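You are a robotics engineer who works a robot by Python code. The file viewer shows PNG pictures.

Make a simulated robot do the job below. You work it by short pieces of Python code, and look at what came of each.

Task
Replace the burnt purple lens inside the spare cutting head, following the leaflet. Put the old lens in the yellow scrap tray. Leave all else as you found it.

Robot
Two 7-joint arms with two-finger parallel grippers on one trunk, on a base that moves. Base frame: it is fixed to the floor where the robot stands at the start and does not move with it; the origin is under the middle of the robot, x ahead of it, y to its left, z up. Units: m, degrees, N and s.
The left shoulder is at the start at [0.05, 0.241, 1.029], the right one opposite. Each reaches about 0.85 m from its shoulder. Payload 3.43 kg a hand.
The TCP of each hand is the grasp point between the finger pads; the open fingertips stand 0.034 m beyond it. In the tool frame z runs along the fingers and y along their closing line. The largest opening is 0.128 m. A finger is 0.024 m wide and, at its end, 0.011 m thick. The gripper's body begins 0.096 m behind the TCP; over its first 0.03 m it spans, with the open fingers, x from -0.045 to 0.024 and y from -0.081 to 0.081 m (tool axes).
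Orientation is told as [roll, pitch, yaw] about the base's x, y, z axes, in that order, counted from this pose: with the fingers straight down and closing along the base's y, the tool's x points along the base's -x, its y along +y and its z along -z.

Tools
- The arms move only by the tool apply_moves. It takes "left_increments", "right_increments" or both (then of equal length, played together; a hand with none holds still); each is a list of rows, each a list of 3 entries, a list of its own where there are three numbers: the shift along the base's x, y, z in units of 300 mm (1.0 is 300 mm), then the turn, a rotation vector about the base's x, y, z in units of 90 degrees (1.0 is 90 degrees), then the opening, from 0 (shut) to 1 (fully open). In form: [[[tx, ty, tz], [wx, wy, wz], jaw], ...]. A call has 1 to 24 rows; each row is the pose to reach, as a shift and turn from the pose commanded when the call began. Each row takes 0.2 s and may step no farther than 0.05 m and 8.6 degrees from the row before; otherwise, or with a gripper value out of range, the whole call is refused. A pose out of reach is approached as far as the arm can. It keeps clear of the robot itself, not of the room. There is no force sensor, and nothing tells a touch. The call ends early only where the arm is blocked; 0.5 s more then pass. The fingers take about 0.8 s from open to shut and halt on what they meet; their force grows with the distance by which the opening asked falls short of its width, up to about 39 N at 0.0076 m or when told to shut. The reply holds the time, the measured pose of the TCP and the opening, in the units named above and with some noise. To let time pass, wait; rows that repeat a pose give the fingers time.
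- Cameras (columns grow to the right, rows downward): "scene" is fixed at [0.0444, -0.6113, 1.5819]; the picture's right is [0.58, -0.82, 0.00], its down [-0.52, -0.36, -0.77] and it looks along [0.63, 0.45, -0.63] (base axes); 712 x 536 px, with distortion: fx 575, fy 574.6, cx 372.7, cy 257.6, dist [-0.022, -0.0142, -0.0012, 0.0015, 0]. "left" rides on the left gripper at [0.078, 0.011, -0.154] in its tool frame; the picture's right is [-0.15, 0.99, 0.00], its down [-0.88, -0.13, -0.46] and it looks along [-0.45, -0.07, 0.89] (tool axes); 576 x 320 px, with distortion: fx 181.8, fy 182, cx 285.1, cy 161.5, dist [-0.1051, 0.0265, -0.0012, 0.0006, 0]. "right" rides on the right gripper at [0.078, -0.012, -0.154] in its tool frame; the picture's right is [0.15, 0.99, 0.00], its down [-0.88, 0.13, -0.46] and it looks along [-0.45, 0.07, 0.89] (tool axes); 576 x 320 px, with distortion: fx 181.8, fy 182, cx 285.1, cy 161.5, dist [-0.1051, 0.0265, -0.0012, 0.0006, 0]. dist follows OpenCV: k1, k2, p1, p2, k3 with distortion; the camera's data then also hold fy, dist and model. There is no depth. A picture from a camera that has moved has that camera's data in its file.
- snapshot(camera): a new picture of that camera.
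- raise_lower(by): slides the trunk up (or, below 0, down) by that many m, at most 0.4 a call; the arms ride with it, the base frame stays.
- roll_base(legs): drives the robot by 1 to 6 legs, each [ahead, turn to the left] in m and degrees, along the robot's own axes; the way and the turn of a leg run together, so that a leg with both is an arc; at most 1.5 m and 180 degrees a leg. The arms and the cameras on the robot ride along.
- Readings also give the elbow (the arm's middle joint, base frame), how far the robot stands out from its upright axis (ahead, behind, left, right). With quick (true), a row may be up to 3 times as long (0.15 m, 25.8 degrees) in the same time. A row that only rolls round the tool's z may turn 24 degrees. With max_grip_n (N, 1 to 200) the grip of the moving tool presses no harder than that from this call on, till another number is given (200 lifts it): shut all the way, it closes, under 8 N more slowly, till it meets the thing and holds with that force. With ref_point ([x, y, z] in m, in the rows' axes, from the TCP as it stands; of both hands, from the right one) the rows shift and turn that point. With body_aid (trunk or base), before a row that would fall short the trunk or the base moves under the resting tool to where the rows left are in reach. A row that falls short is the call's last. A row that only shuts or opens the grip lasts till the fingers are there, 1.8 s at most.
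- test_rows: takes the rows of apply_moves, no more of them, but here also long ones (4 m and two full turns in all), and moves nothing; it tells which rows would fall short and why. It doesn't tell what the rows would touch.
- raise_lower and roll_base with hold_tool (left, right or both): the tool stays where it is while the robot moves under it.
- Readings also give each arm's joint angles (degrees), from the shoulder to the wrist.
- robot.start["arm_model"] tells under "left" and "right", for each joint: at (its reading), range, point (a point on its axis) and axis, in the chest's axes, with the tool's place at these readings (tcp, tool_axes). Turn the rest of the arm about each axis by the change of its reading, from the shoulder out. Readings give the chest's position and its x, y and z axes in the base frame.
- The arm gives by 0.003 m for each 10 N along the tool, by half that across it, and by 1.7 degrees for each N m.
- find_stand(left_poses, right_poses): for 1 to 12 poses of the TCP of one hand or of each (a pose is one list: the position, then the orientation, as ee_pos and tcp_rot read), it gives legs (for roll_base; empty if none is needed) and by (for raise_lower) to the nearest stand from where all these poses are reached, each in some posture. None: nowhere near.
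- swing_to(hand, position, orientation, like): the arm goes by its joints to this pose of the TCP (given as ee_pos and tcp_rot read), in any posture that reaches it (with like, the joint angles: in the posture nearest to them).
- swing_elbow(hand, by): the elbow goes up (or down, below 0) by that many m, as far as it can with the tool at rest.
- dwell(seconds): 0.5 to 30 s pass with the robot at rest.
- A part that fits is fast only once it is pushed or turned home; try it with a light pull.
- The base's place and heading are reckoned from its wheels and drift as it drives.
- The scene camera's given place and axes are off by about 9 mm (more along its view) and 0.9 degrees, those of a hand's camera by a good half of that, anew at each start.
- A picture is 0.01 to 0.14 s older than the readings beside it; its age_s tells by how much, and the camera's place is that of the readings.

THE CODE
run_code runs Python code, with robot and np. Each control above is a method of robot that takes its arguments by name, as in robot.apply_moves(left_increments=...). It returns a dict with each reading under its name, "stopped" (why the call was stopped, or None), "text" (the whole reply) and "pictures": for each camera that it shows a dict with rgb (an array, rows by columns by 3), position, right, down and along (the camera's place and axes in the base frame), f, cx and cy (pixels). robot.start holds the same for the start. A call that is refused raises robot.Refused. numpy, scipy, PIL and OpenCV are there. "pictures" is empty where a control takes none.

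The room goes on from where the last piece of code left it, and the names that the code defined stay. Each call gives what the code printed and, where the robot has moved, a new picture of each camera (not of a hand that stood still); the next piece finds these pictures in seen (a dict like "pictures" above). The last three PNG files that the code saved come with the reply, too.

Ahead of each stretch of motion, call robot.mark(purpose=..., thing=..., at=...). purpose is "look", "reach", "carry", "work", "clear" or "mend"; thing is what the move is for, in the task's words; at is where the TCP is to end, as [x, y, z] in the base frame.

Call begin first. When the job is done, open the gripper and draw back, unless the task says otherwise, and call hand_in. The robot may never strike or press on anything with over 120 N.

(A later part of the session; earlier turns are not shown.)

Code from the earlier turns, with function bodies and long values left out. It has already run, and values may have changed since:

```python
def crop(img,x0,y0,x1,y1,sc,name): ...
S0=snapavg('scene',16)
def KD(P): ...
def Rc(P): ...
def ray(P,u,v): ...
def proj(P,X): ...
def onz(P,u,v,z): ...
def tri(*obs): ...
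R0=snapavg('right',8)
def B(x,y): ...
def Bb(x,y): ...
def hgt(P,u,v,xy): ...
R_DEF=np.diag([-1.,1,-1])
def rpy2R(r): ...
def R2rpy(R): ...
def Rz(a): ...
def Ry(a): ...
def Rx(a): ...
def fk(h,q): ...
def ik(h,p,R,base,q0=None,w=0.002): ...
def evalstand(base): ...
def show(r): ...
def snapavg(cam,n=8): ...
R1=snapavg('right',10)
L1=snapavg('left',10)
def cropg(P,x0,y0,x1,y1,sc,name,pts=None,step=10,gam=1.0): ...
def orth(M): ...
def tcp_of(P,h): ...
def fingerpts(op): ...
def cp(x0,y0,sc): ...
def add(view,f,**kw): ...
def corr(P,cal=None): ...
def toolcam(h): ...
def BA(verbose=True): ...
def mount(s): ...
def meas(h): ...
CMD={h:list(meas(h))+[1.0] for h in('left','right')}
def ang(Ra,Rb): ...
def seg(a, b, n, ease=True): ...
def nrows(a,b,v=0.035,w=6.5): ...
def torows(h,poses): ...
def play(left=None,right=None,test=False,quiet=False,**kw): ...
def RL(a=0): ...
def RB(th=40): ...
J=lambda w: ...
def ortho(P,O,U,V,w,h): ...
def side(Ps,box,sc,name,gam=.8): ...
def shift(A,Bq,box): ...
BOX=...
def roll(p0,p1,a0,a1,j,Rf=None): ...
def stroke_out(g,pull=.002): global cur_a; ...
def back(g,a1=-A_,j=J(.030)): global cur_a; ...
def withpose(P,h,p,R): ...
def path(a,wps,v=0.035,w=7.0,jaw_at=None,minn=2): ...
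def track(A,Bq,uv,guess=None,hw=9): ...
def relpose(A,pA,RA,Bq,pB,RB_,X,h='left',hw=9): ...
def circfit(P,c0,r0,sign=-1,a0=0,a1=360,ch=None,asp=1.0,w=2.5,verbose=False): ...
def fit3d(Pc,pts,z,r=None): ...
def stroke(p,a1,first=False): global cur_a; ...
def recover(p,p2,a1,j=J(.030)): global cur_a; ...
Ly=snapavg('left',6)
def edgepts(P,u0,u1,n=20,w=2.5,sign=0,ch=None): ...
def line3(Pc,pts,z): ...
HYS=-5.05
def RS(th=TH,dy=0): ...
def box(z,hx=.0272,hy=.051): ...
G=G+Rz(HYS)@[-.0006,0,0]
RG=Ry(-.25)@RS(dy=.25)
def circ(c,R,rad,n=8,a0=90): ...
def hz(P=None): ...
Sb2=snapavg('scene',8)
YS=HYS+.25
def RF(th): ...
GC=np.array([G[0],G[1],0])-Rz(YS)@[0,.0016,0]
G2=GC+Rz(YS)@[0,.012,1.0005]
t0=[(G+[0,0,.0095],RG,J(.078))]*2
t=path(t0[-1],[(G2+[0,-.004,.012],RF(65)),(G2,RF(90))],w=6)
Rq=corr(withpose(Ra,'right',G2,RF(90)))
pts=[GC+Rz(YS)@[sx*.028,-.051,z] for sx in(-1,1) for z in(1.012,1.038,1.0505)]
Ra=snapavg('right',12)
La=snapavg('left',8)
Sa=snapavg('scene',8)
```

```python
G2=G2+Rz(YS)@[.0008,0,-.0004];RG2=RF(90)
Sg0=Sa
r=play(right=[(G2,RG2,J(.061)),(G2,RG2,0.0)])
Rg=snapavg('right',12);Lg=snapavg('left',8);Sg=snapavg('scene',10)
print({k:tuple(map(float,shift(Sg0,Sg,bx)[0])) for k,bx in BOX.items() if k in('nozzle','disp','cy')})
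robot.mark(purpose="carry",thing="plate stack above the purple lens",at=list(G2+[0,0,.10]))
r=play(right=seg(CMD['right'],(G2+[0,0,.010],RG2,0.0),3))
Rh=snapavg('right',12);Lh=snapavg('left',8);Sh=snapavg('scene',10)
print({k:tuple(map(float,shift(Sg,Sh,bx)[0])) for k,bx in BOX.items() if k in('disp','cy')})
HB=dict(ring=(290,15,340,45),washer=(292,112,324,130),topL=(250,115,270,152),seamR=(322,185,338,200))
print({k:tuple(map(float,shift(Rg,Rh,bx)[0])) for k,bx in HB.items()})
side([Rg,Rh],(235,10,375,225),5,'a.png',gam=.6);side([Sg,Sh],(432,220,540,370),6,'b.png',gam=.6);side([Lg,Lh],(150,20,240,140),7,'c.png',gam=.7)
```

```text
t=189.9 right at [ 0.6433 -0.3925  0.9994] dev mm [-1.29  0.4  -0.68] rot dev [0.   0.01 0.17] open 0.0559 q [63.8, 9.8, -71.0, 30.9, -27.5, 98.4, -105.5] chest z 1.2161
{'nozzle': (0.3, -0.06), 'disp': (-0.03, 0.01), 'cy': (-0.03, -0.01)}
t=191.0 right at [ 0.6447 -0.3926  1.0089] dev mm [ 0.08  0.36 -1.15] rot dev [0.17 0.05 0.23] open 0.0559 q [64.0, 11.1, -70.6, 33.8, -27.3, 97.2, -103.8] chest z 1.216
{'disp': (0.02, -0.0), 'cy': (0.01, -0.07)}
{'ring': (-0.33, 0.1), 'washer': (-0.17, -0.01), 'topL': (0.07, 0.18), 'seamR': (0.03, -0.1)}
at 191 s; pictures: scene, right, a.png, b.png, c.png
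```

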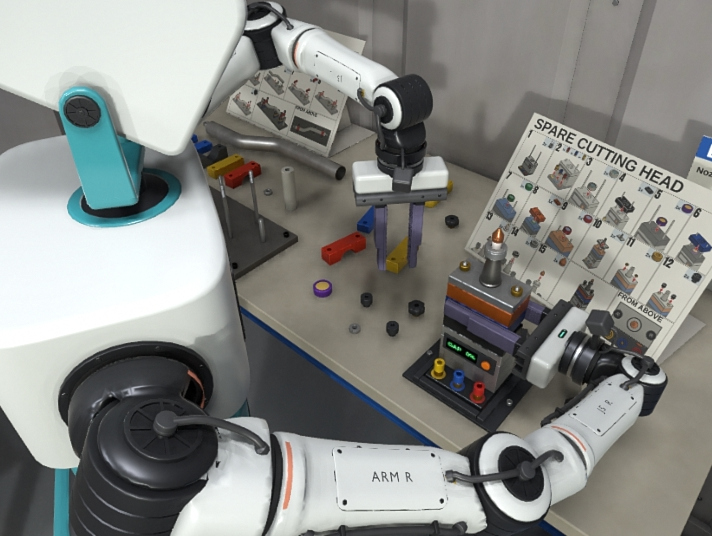

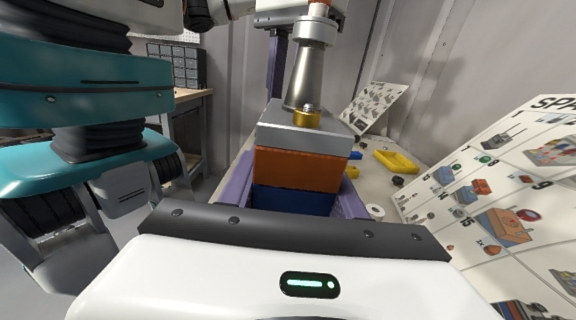

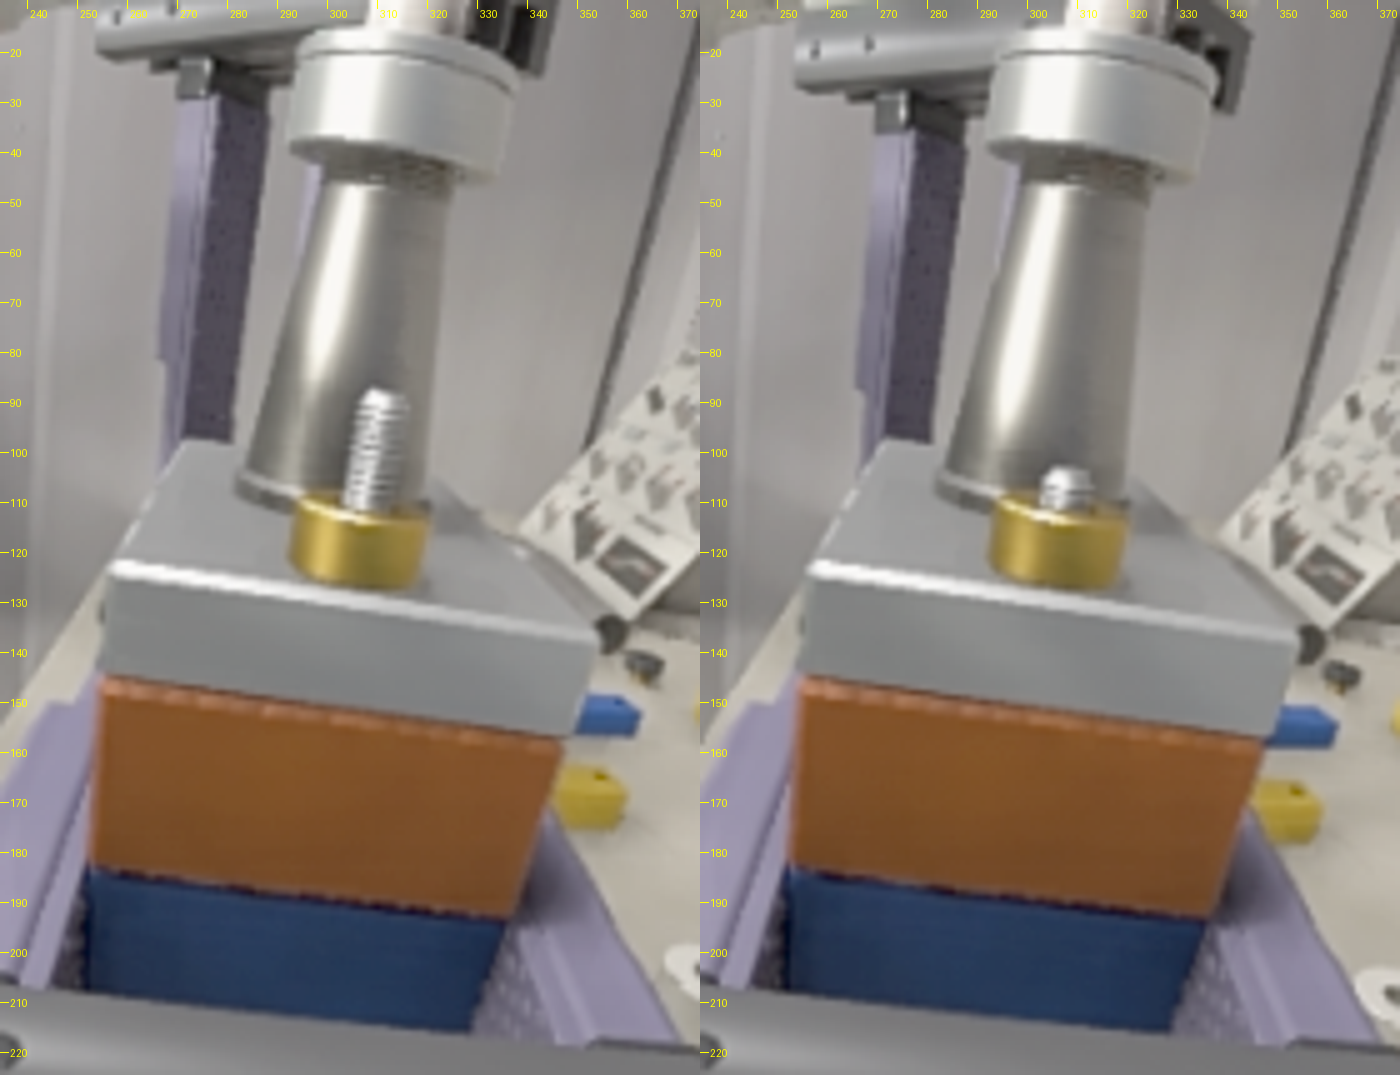

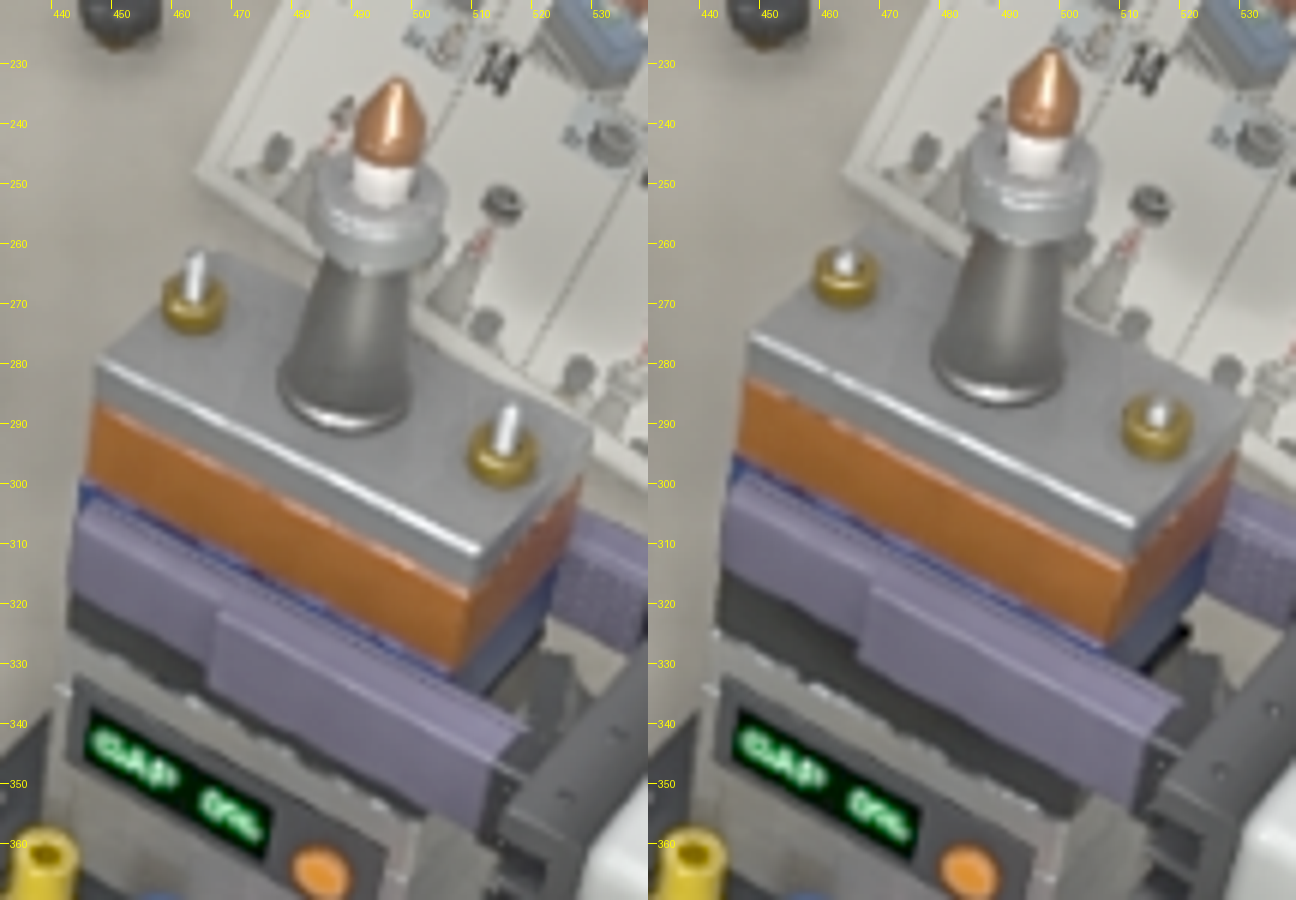

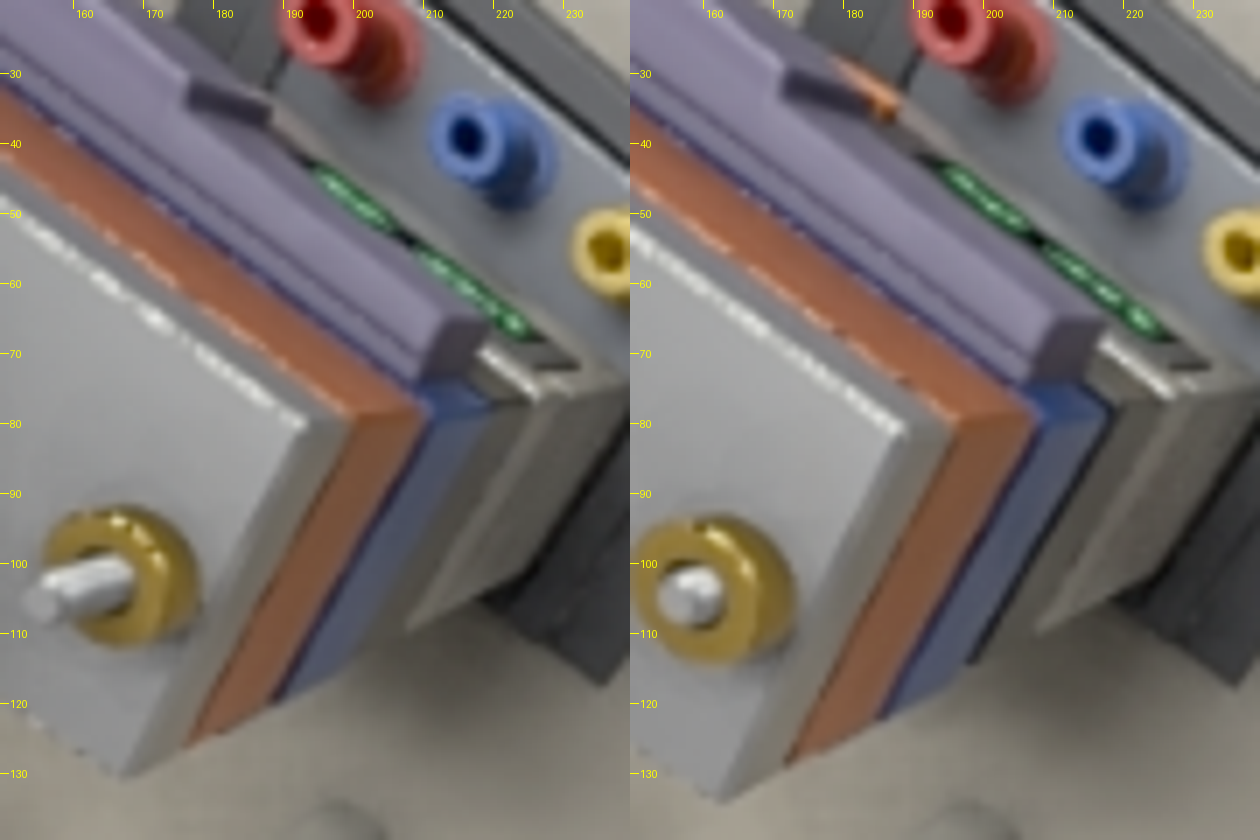

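```python
r=play(right=seg(CMD['right'],(G2+[0,0,.080],RG2,0.0),8))
Rref=snapavg('right',16);Lref=snapavg('left',12);Sref=snapavg('scene',16)
print({k:tuple(map(float,shift(Sg,Sref,bx)[0])) for k,bx in BOX.items() if k in('disp','cy')})
print({k:tuple(map(float,shift(Rg,Rref,bx)[0])) for k,bx in HB.items()})
side([Rg,Rref],(235,10,375,225),5,'a.png',gam=.6);cropg(Sref,420,170,570,370,6,'b.png',gam=.6);cropg(Lref,0,0,280,200,5,'c.png',gam=.7)
```

```text
t=193.0 right at [ 0.6442 -0.3926  1.0803] dev mm [-0.39  0.35  0.2 ] rot dev [0.36 0.14 0.07] open 0.0559 q [68.4, 17.2, -70.2, 47.2, -23.7, 91.4, -94.9] chest z 1.2182
{'disp': (0.03, -0.07), 'cy': (0.0, -0.1)}
{'ring': (-0.23, 0.12), 'washer': (0.17, 0.26), 'topL': (2.11, 0.48), 'seamR': (0.1, 0.05)}
at 193 s; pictures: scene, right, a.png, b.png, c.png
```

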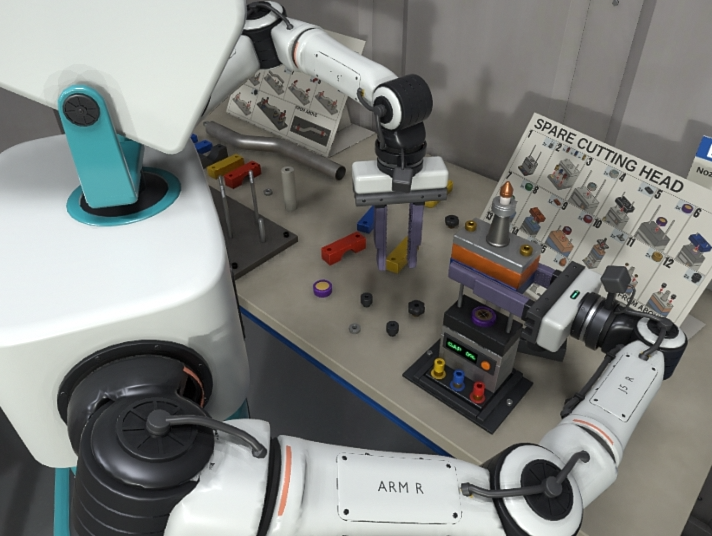

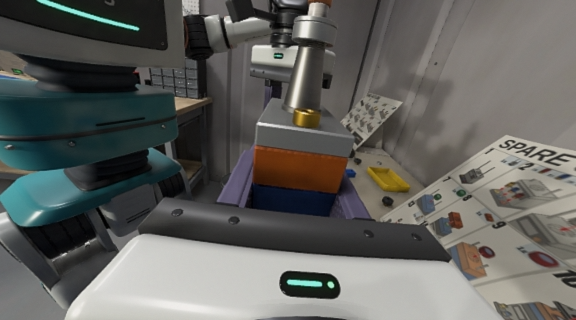

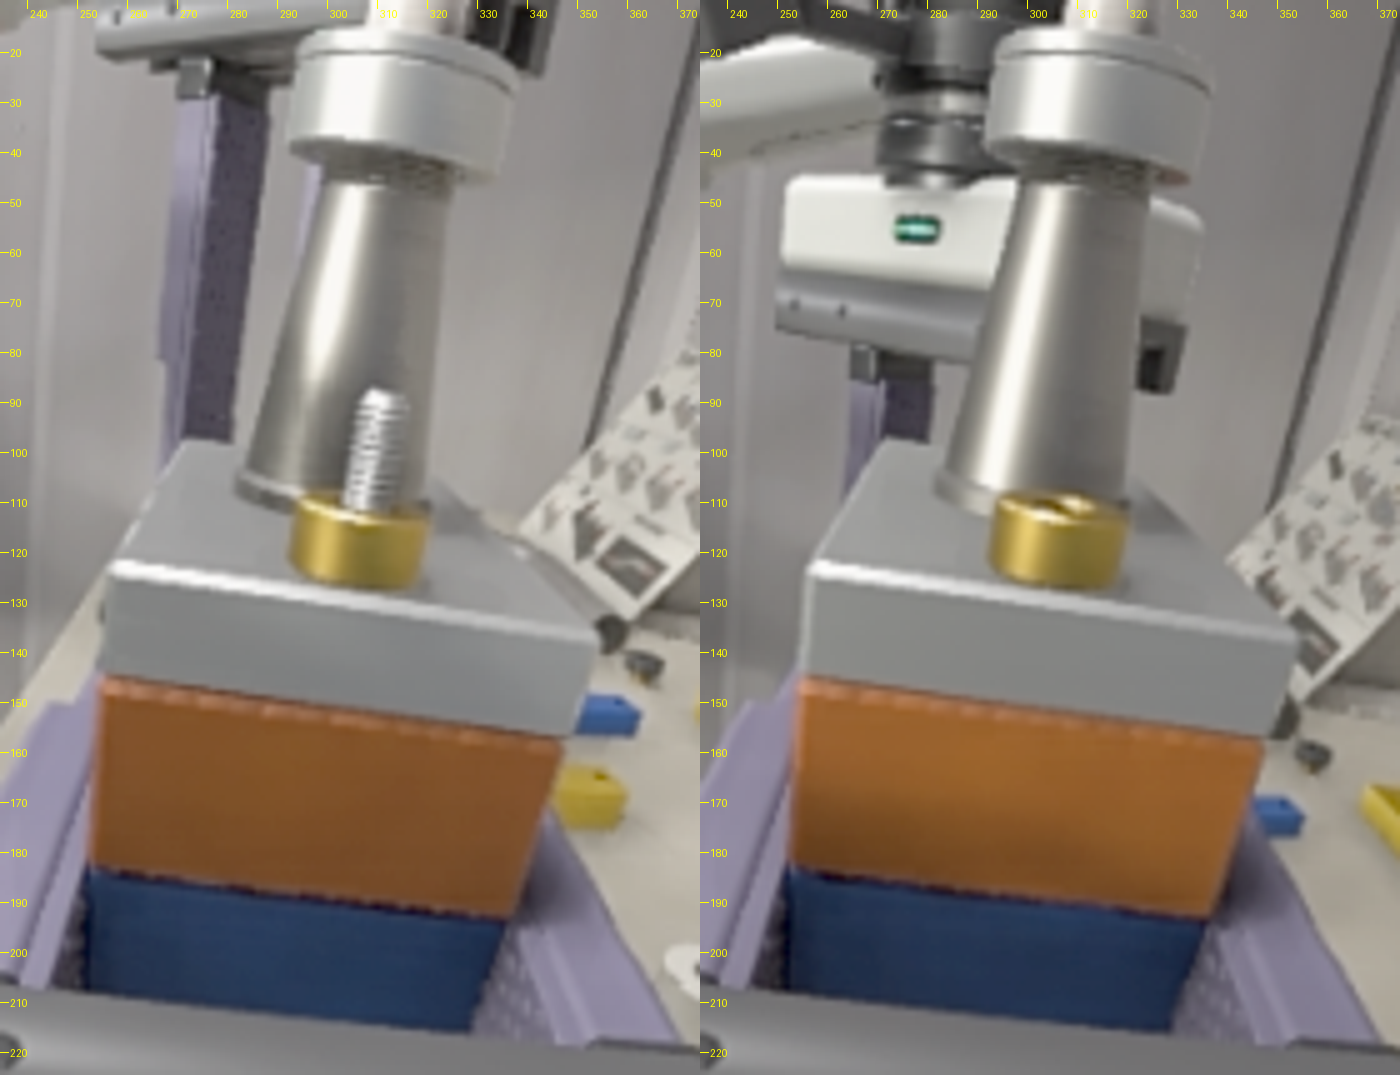

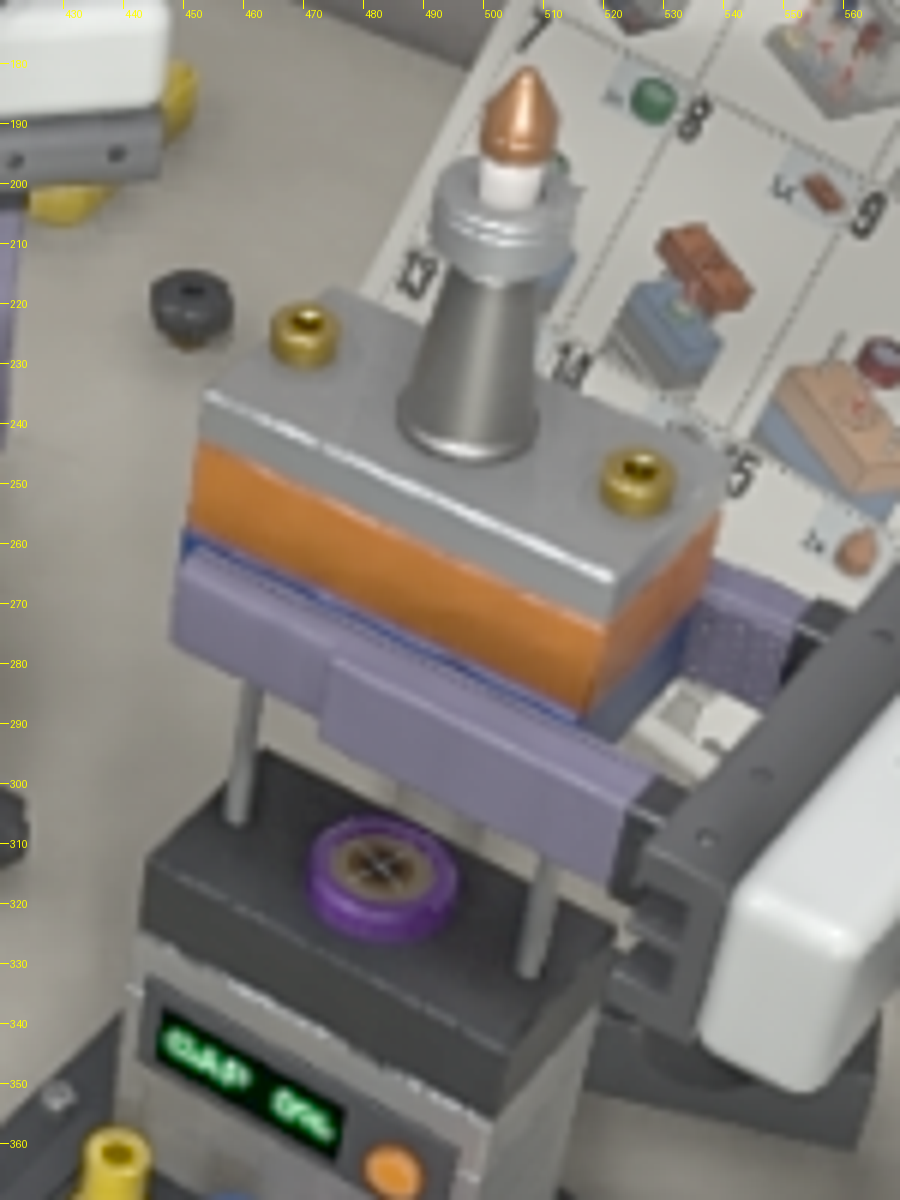

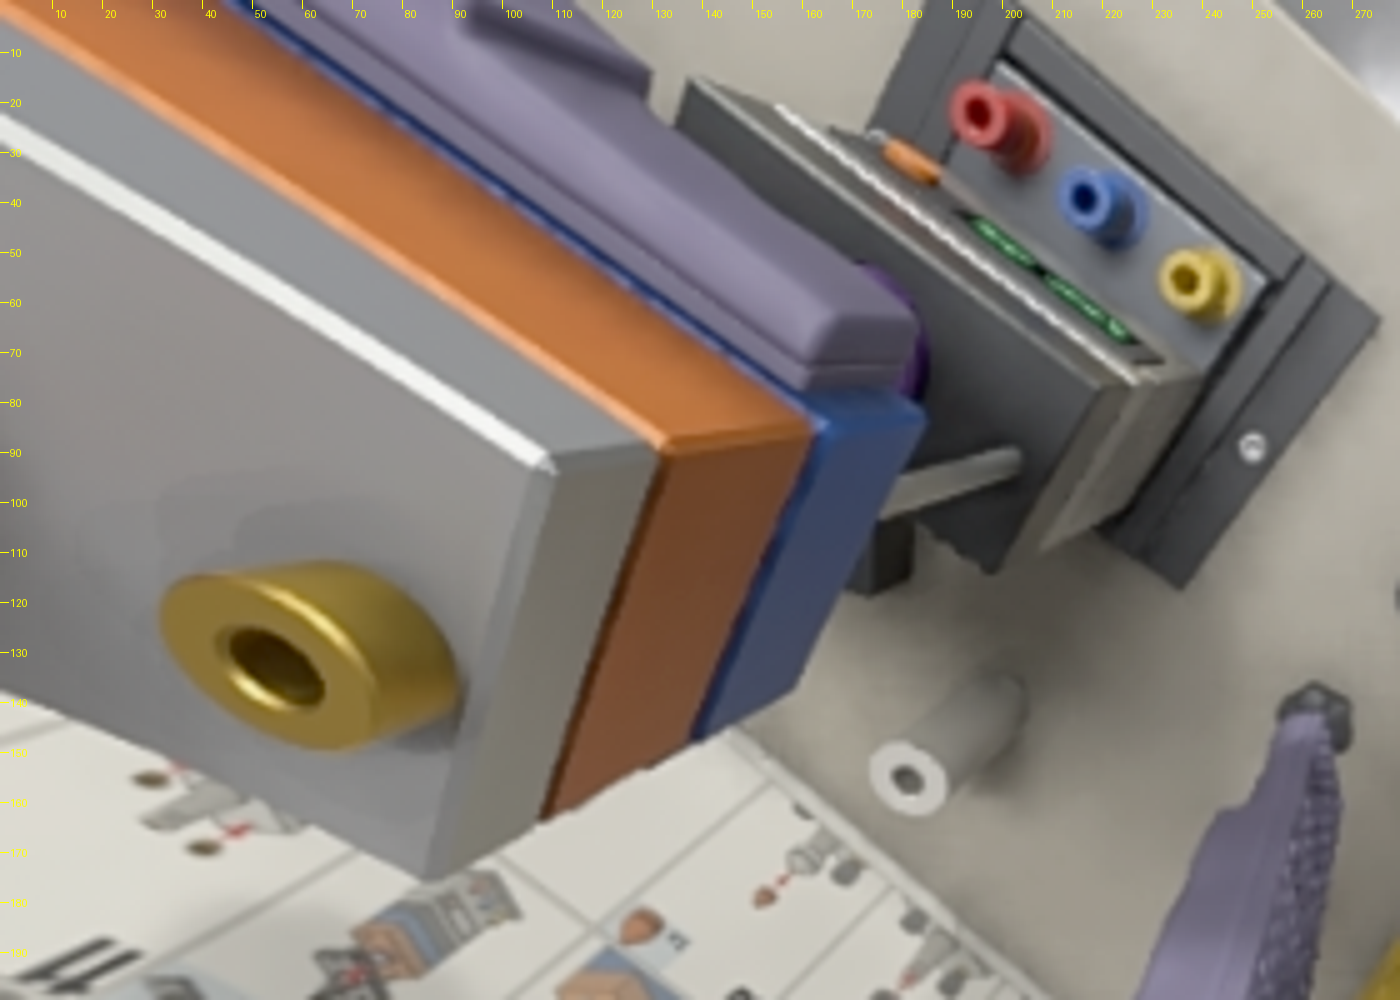

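```python
UP=G2+[0,0,.102]
ASIDE=np.array([.572,-.535,UP[2]]);RA=Rz(-25)@RG2
tr=seg(CMD['right'],(UP,RG2,0.0),4)
tr+=path(tr[-1],[(ASIDE,RA)],v=.016,w=3)
LC=np.array([.6427,-.4058,0])
tl=path(CMD['left'],[([.641,-.29,1.105],RL(-22)),([.643,-.365,1.125],RL(-3)),(LC+[0,0,1.085],RL(0))],jaw_at=(.3,J(.054)))
tl=[tuple(CMD['left'])]*(len(tr)-5)+tl
print(len(tr),len(tl));play(tl,tr+[tr[-1]]*(len(tl)-len(tr)),test=True)
```

```text
16 20
every row is in reach
at 193 s; pictures: scene
```

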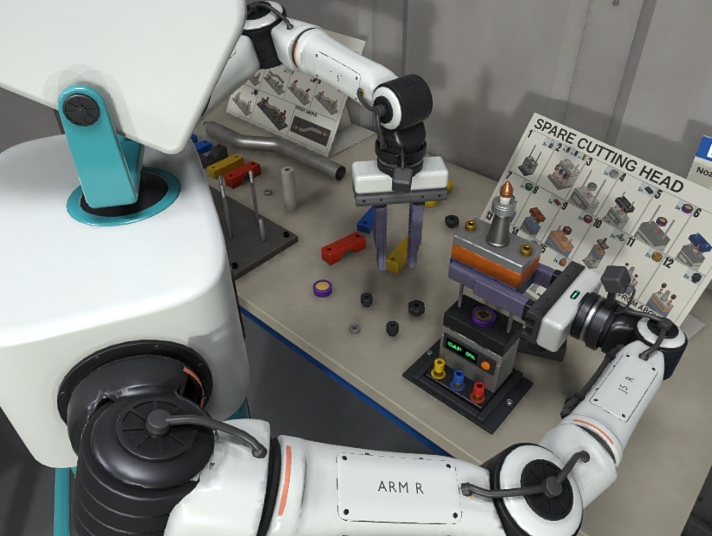

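```python
cropg(Ly,0,0,200,130,6,'a.png',gam=.6);cropg(R1,0,0,240,320,4,'b.png',gam=.6);cropg(R0,0,0,240,320,4,'c.png',gam=.6)
```

```text
at 193 s; pictures: a.png, b.png, c.png
```

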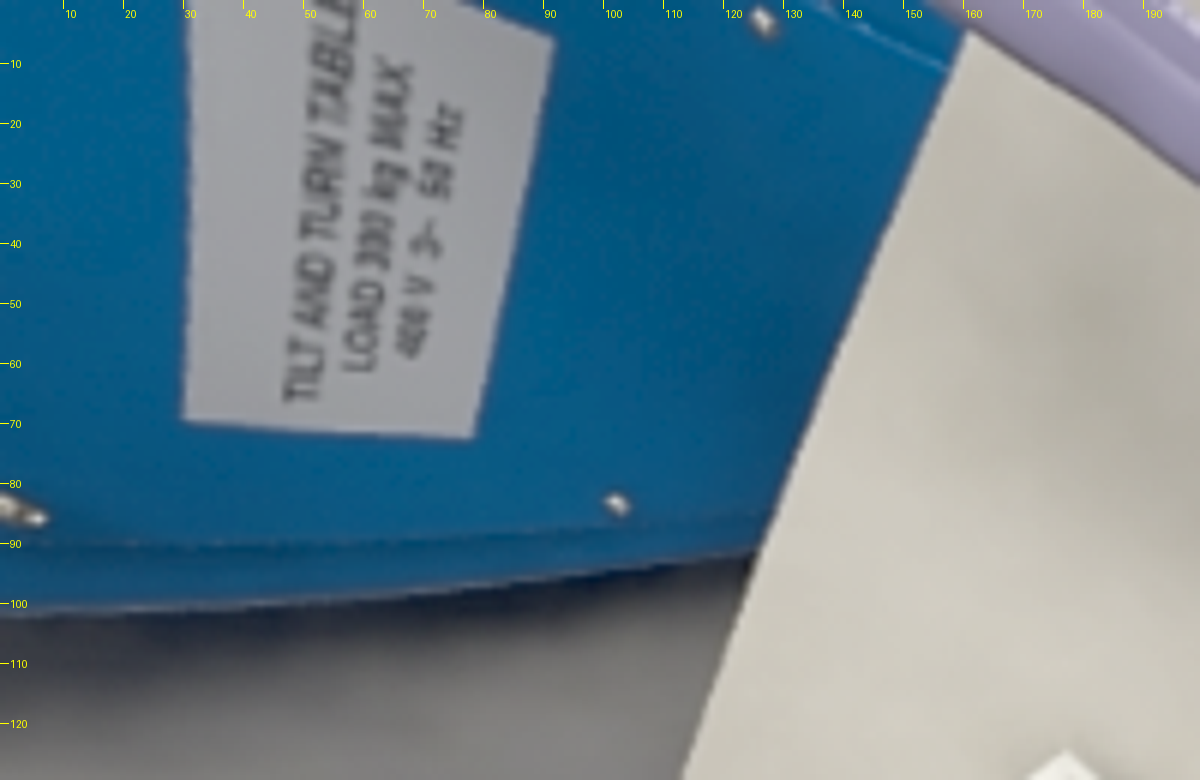

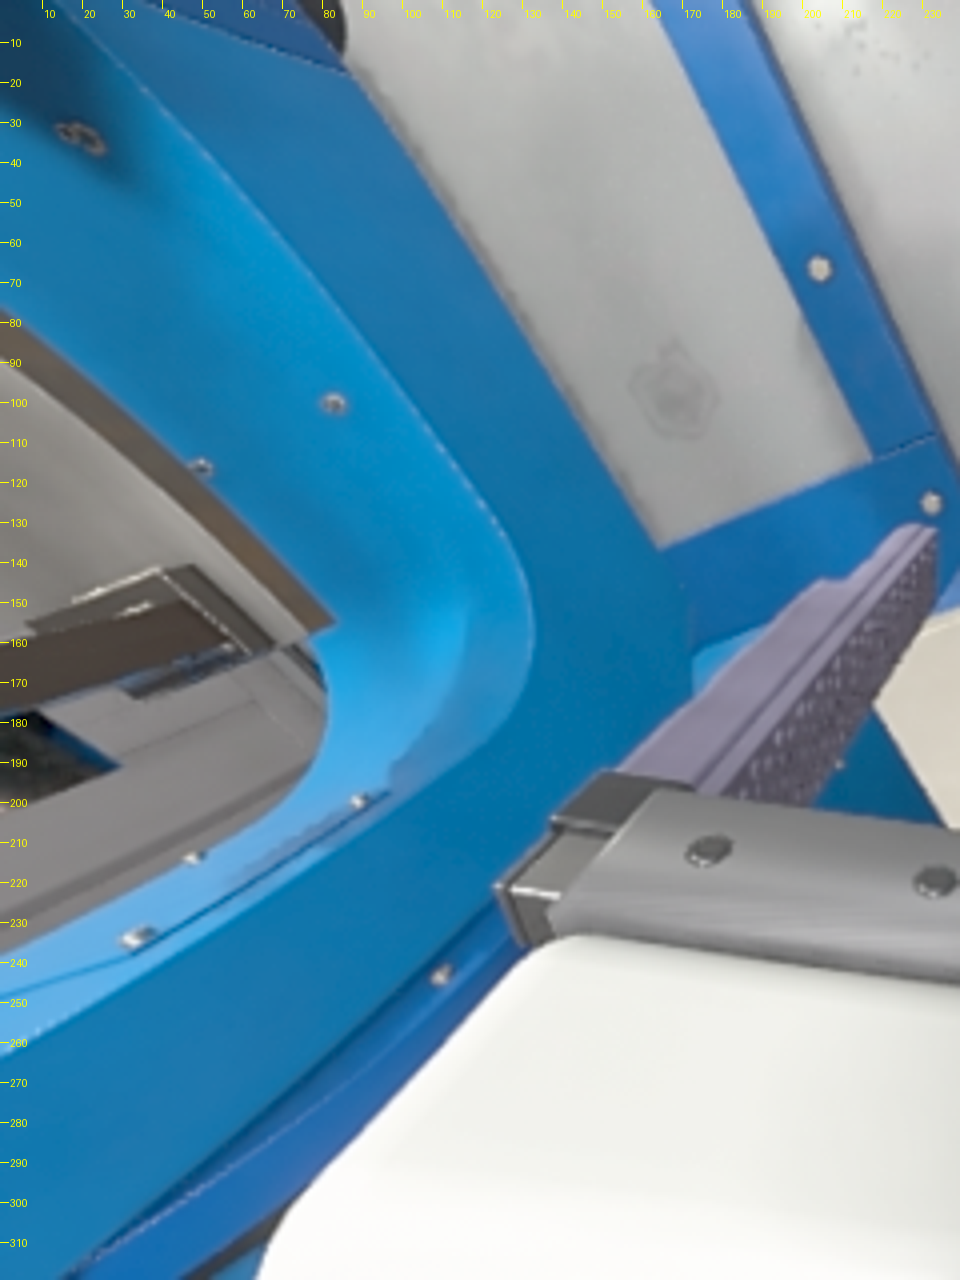

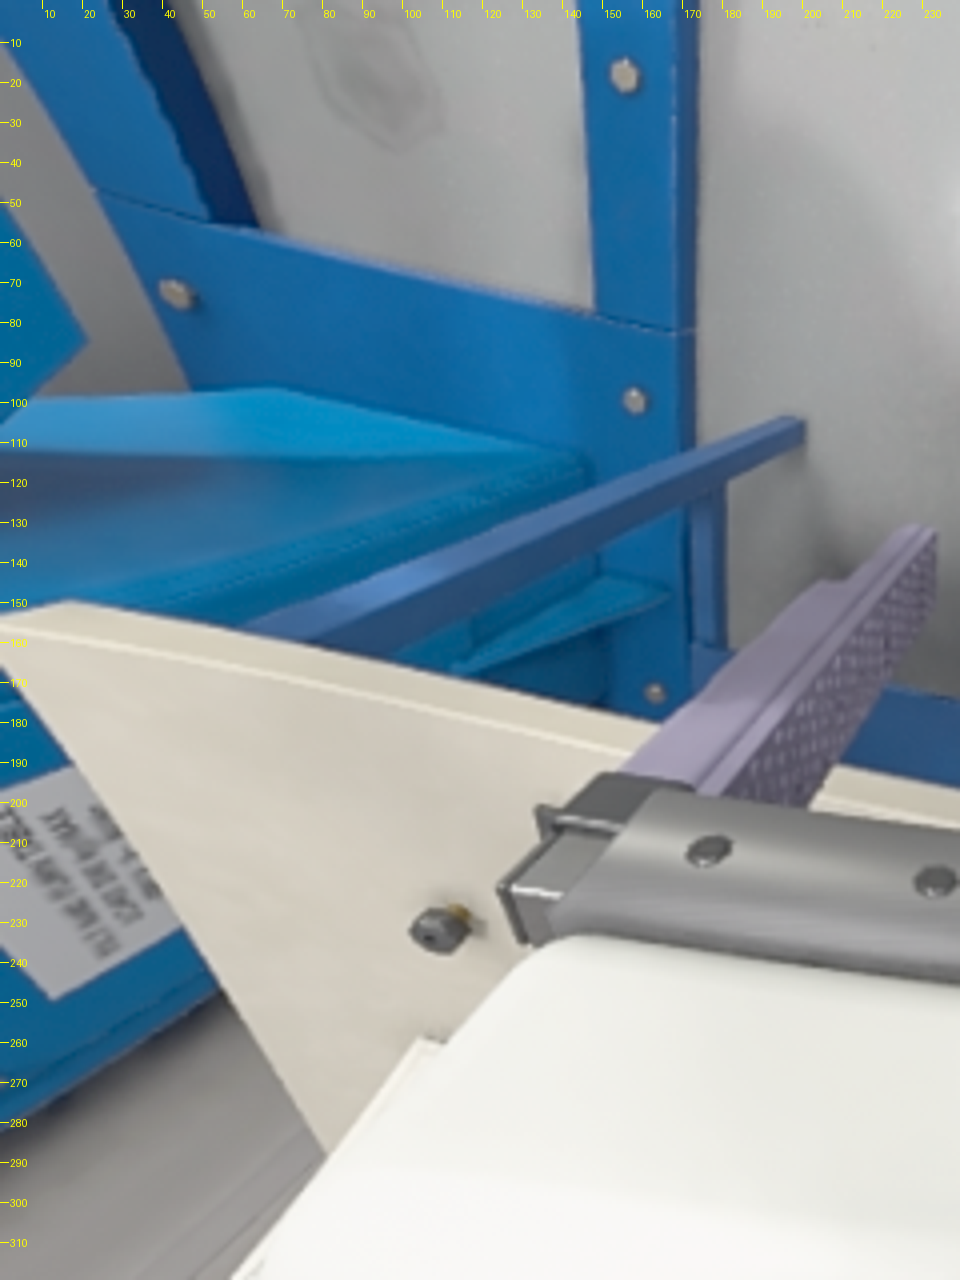

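```python
ep=[]
for uv in((83,100),(49.5,116),(83,155.5)):
    o,d=ray(R1,*uv);ep+=list(proj(L1,[o+d*s for s in np.arange(.4,1.5,.1)]))
    print(uv,[np.round(o+d*s,2) for s in(.4,.6,.8,1.0,1.2)])
cropg(L1,0,40,200,300,5,'a.png',ep,gam=.6)
```

```text
(83, 100) [array([ 0.25, -0.7 ,  1.08]), array([ 0.2 , -0.85,  0.95]), array([ 0.15, -0.99,  0.82]), array([ 0.1 , -1.13,  0.69]), array([ 0.05, -1.28,  0.56])]
(49.5, 116) [array([ 0.25, -0.73,  1.11]), array([ 0.21, -0.89,  1.  ]), array([ 0.16, -1.04,  0.88]), array([ 0.11, -1.2 ,  0.77]), array([ 0.07, -1.36,  0.66])]
(83, 155.5) [array([ 0.31, -0.74,  1.11]), array([ 0.3 , -0.91,  1.  ]), array([ 0.28, -1.07,  0.89]), array([ 0.26, -1.23,  0.77]), array([ 0.25, -1.4 ,  0.66])]
at 193 s; pictures: a.png
```

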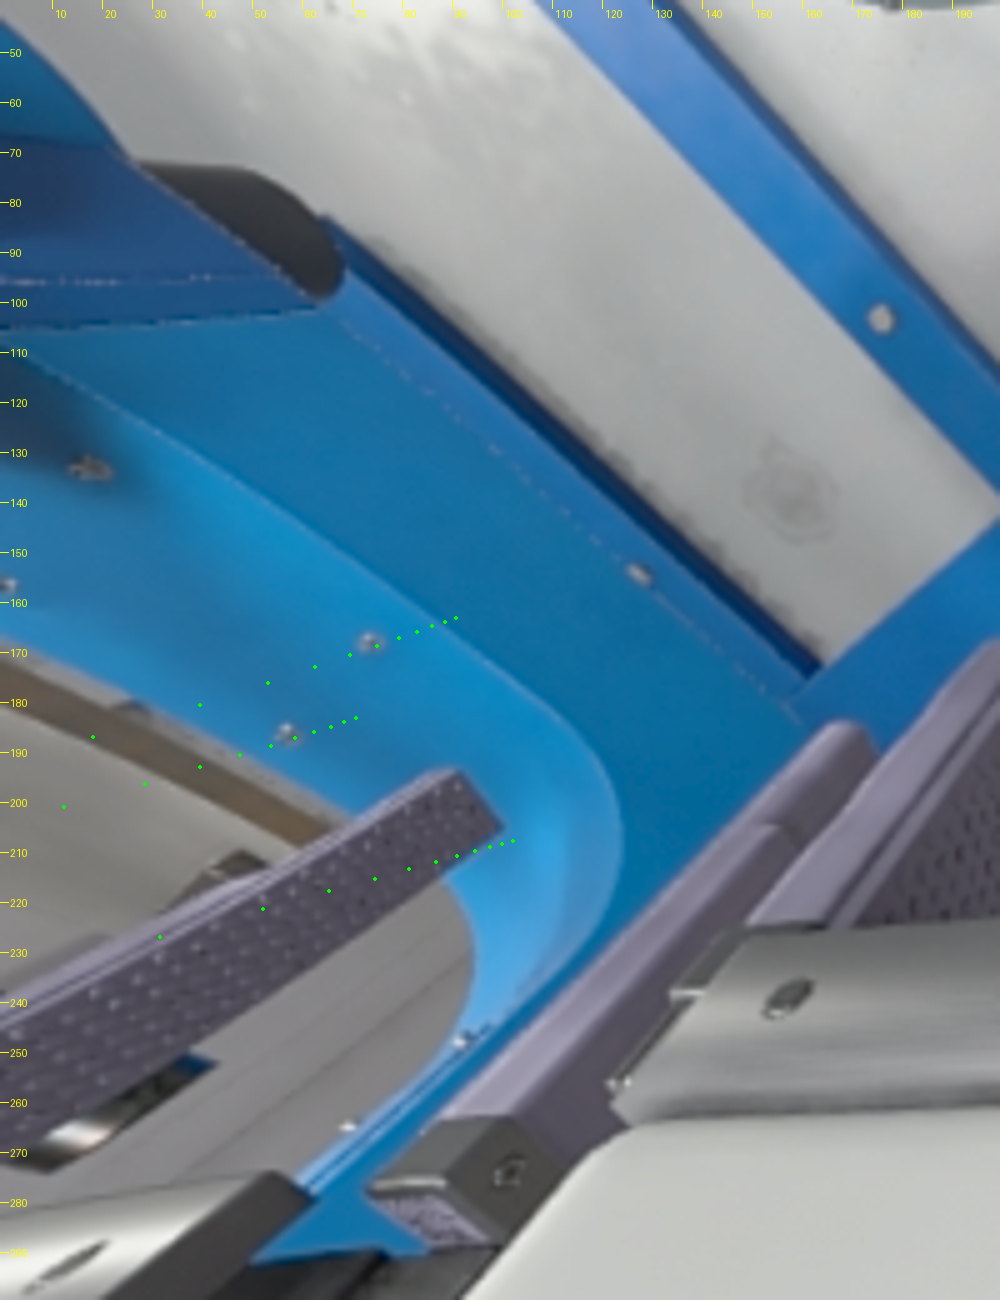

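```python
ASIDE=np.array([.555,-.572,UP[2]]);RA=Rz(-28)@RG2
tr=seg(CMD['right'],(UP,RG2,0.0),4)
tr+=path(tr[-1],[(ASIDE,RA)],v=.017,w=3)
print(len(tr));play(right=tr,test=True)
robot.mark(purpose="carry",thing="plate stack above the purple lens",at=list(ASIDE))
r=play(right=tr)
Ra=snapavg('right',8);print({k:tuple(map(float,shift(Rref,Ra,bx)[0])) for k,bx in dict(ringin=(295,22,333,40),washer=(292,108,324,130),topedge=(262,118,300,152),seam=(260,178,330,198)).items()})
Lopen=snapavg('left',10);Sopen=snapavg('scene',12)
tl=path(CMD['left'],[([.641,-.29,1.105],RL(-22)),([.643,-.365,1.125],RL(-3)),(LC+[0,0,1.075],RL(0))],jaw_at=(.3,J(.054)))
robot.mark(purpose="reach",thing="burnt purple lens",at=list(LC+[0,0,1.023]))
r=play(tl)
La=snapavg('left',10);Sa=snapavg('scene',8)
Lq=corr(withpose(La,'left',*CMD['left'][:2]))
cropg(La,215,50,355,200,8,'a.png',proj(Lq,[LC+[0,0,.994]]),gam=.6);cropg(Sopen,430,250,540,370,9,'b.png',gam=.6)
```

```text
18
every row is in reach
t=197.9 right at [ 0.5561 -0.5694  1.1028] dev mm [1.11 2.62 0.65] rot dev [-0.08 -0.13  0.01] open 0.0559 q [59.5, 53.8, -62.5, 73.1, -16.5, 75.2, -93.7] chest z 1.2178
{'ringin': (4.29, 0.36), 'washer': (1.05, 0.17), 'topedge': (3.23, 0.63), 'seam': (-0.59, -0.03)}
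t=200.9 left at [ 0.644  -0.4046  1.0771] dev mm [1.28 1.24 2.08] rot dev [ 0.2  -0.01 -0.19] open 0.0545 q [110.0, 6.9, -102.0, 71.9, -68.3, 87.8, 0.3] chest z 1.218
at 201 s; pictures: scene, right, left, a.png, b.png
```

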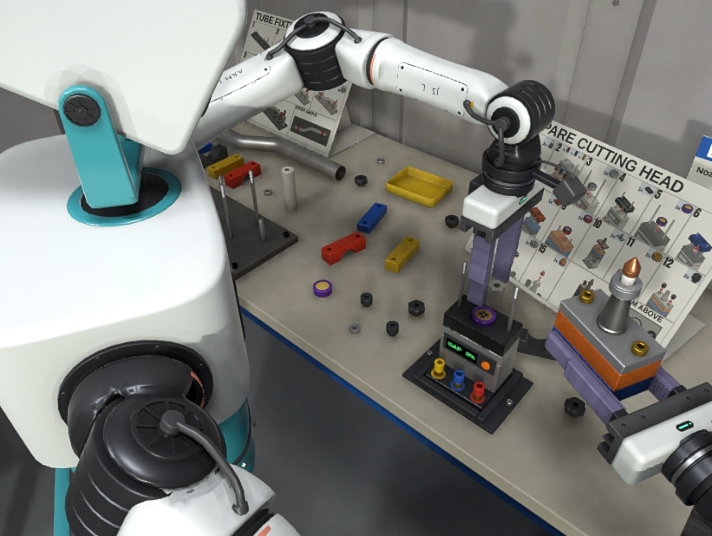

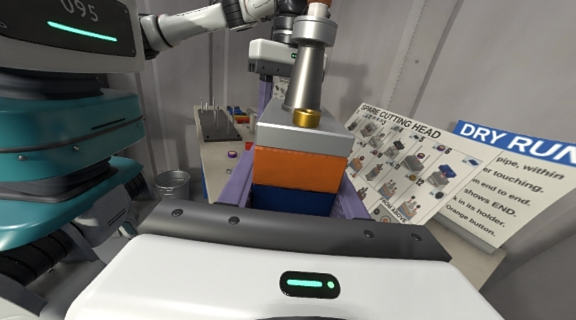

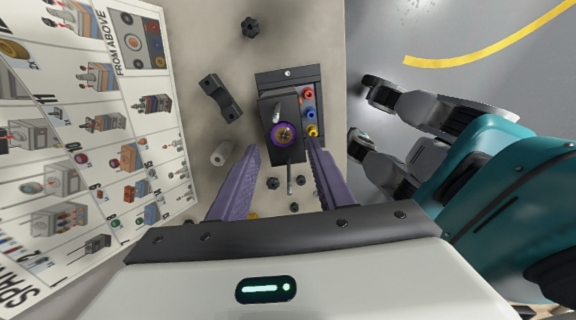

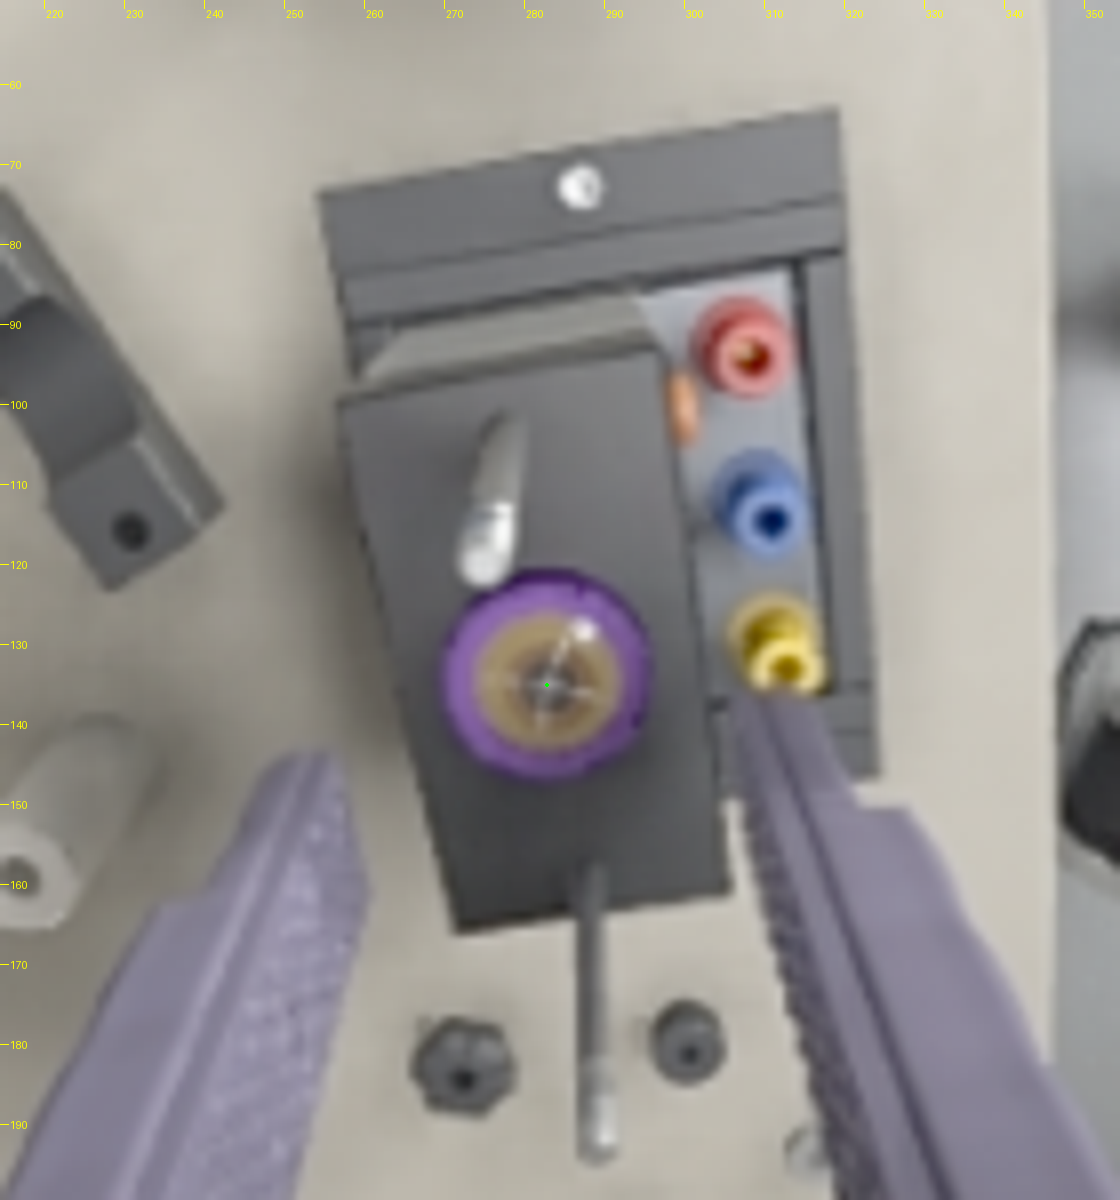

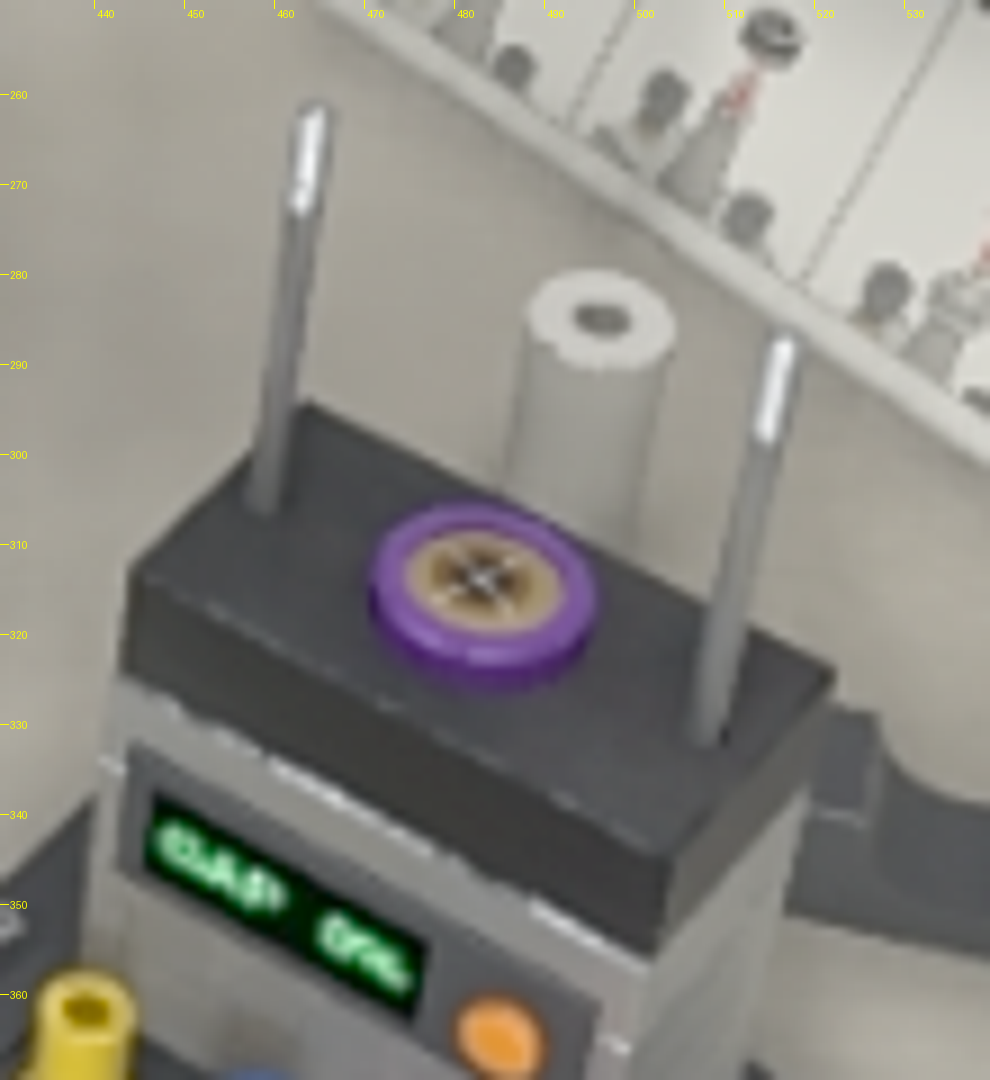

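```python
Lover=La;SC=corr(S0)
a=cp(215,50,8);s_=cp(430,250,9)
print('lens top',tri((Lq,*a(548,686)),(SC,*s_(483,580))))
print('black FR',tri((Lq,*a(661,348)),(SC,*s_(669,857))),'BR',tri((Lq,*a(337,401)),(SC,*s_(834,672))),'FL',tri((Lq,*a(731,891)),(SC,*s_(129,567))),'BL',tri((Lq,*a(453,937)),(SC,*s_(306,399))))
print('rodR top',tri((Lq,*a(482,566)),(SC,*s_(786,340))),'rodL top',tri((Lq,*a(599,1147)),(SC,*s_(317,110))))
Ra=snapavg('right',10)
side([Rref,Ra],(245,85,360,200),6,'a.png',gam=.6)
cropg(Sa,540,245,700,410,7,'b.png',gam=.7)
```

```text
lens top (array([ 0.6425, -0.4057,  0.9944]), [3.1747031866722836e-05, 3.174703186675814e-05])
black FR (array([ 0.6115, -0.4544,  0.9863]), [6.688305571963373e-05, 6.688305571961741e-05]) BR (array([ 0.6649, -0.459 ,  0.9857]), [5.2730499956344606e-05, 5.273049995645236e-05]) FL (array([ 0.6194, -0.3539,  0.9857]), [0.0007766025327357333, 0.000776602532735656]) BL (array([ 0.6736, -0.3576,  0.9857]), [0.00020136076684561499, 0.0002013607668455442])
rodR top (array([ 0.6393, -0.4467,  1.0708]), [0.00020458609686726354, 0.0002045860968673402]) rodL top (array([ 0.645 , -0.3649,  1.072 ]), [0.0007369143099829119, 0.0007369143099829787])
at 201 s; pictures: a.png, b.png
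```

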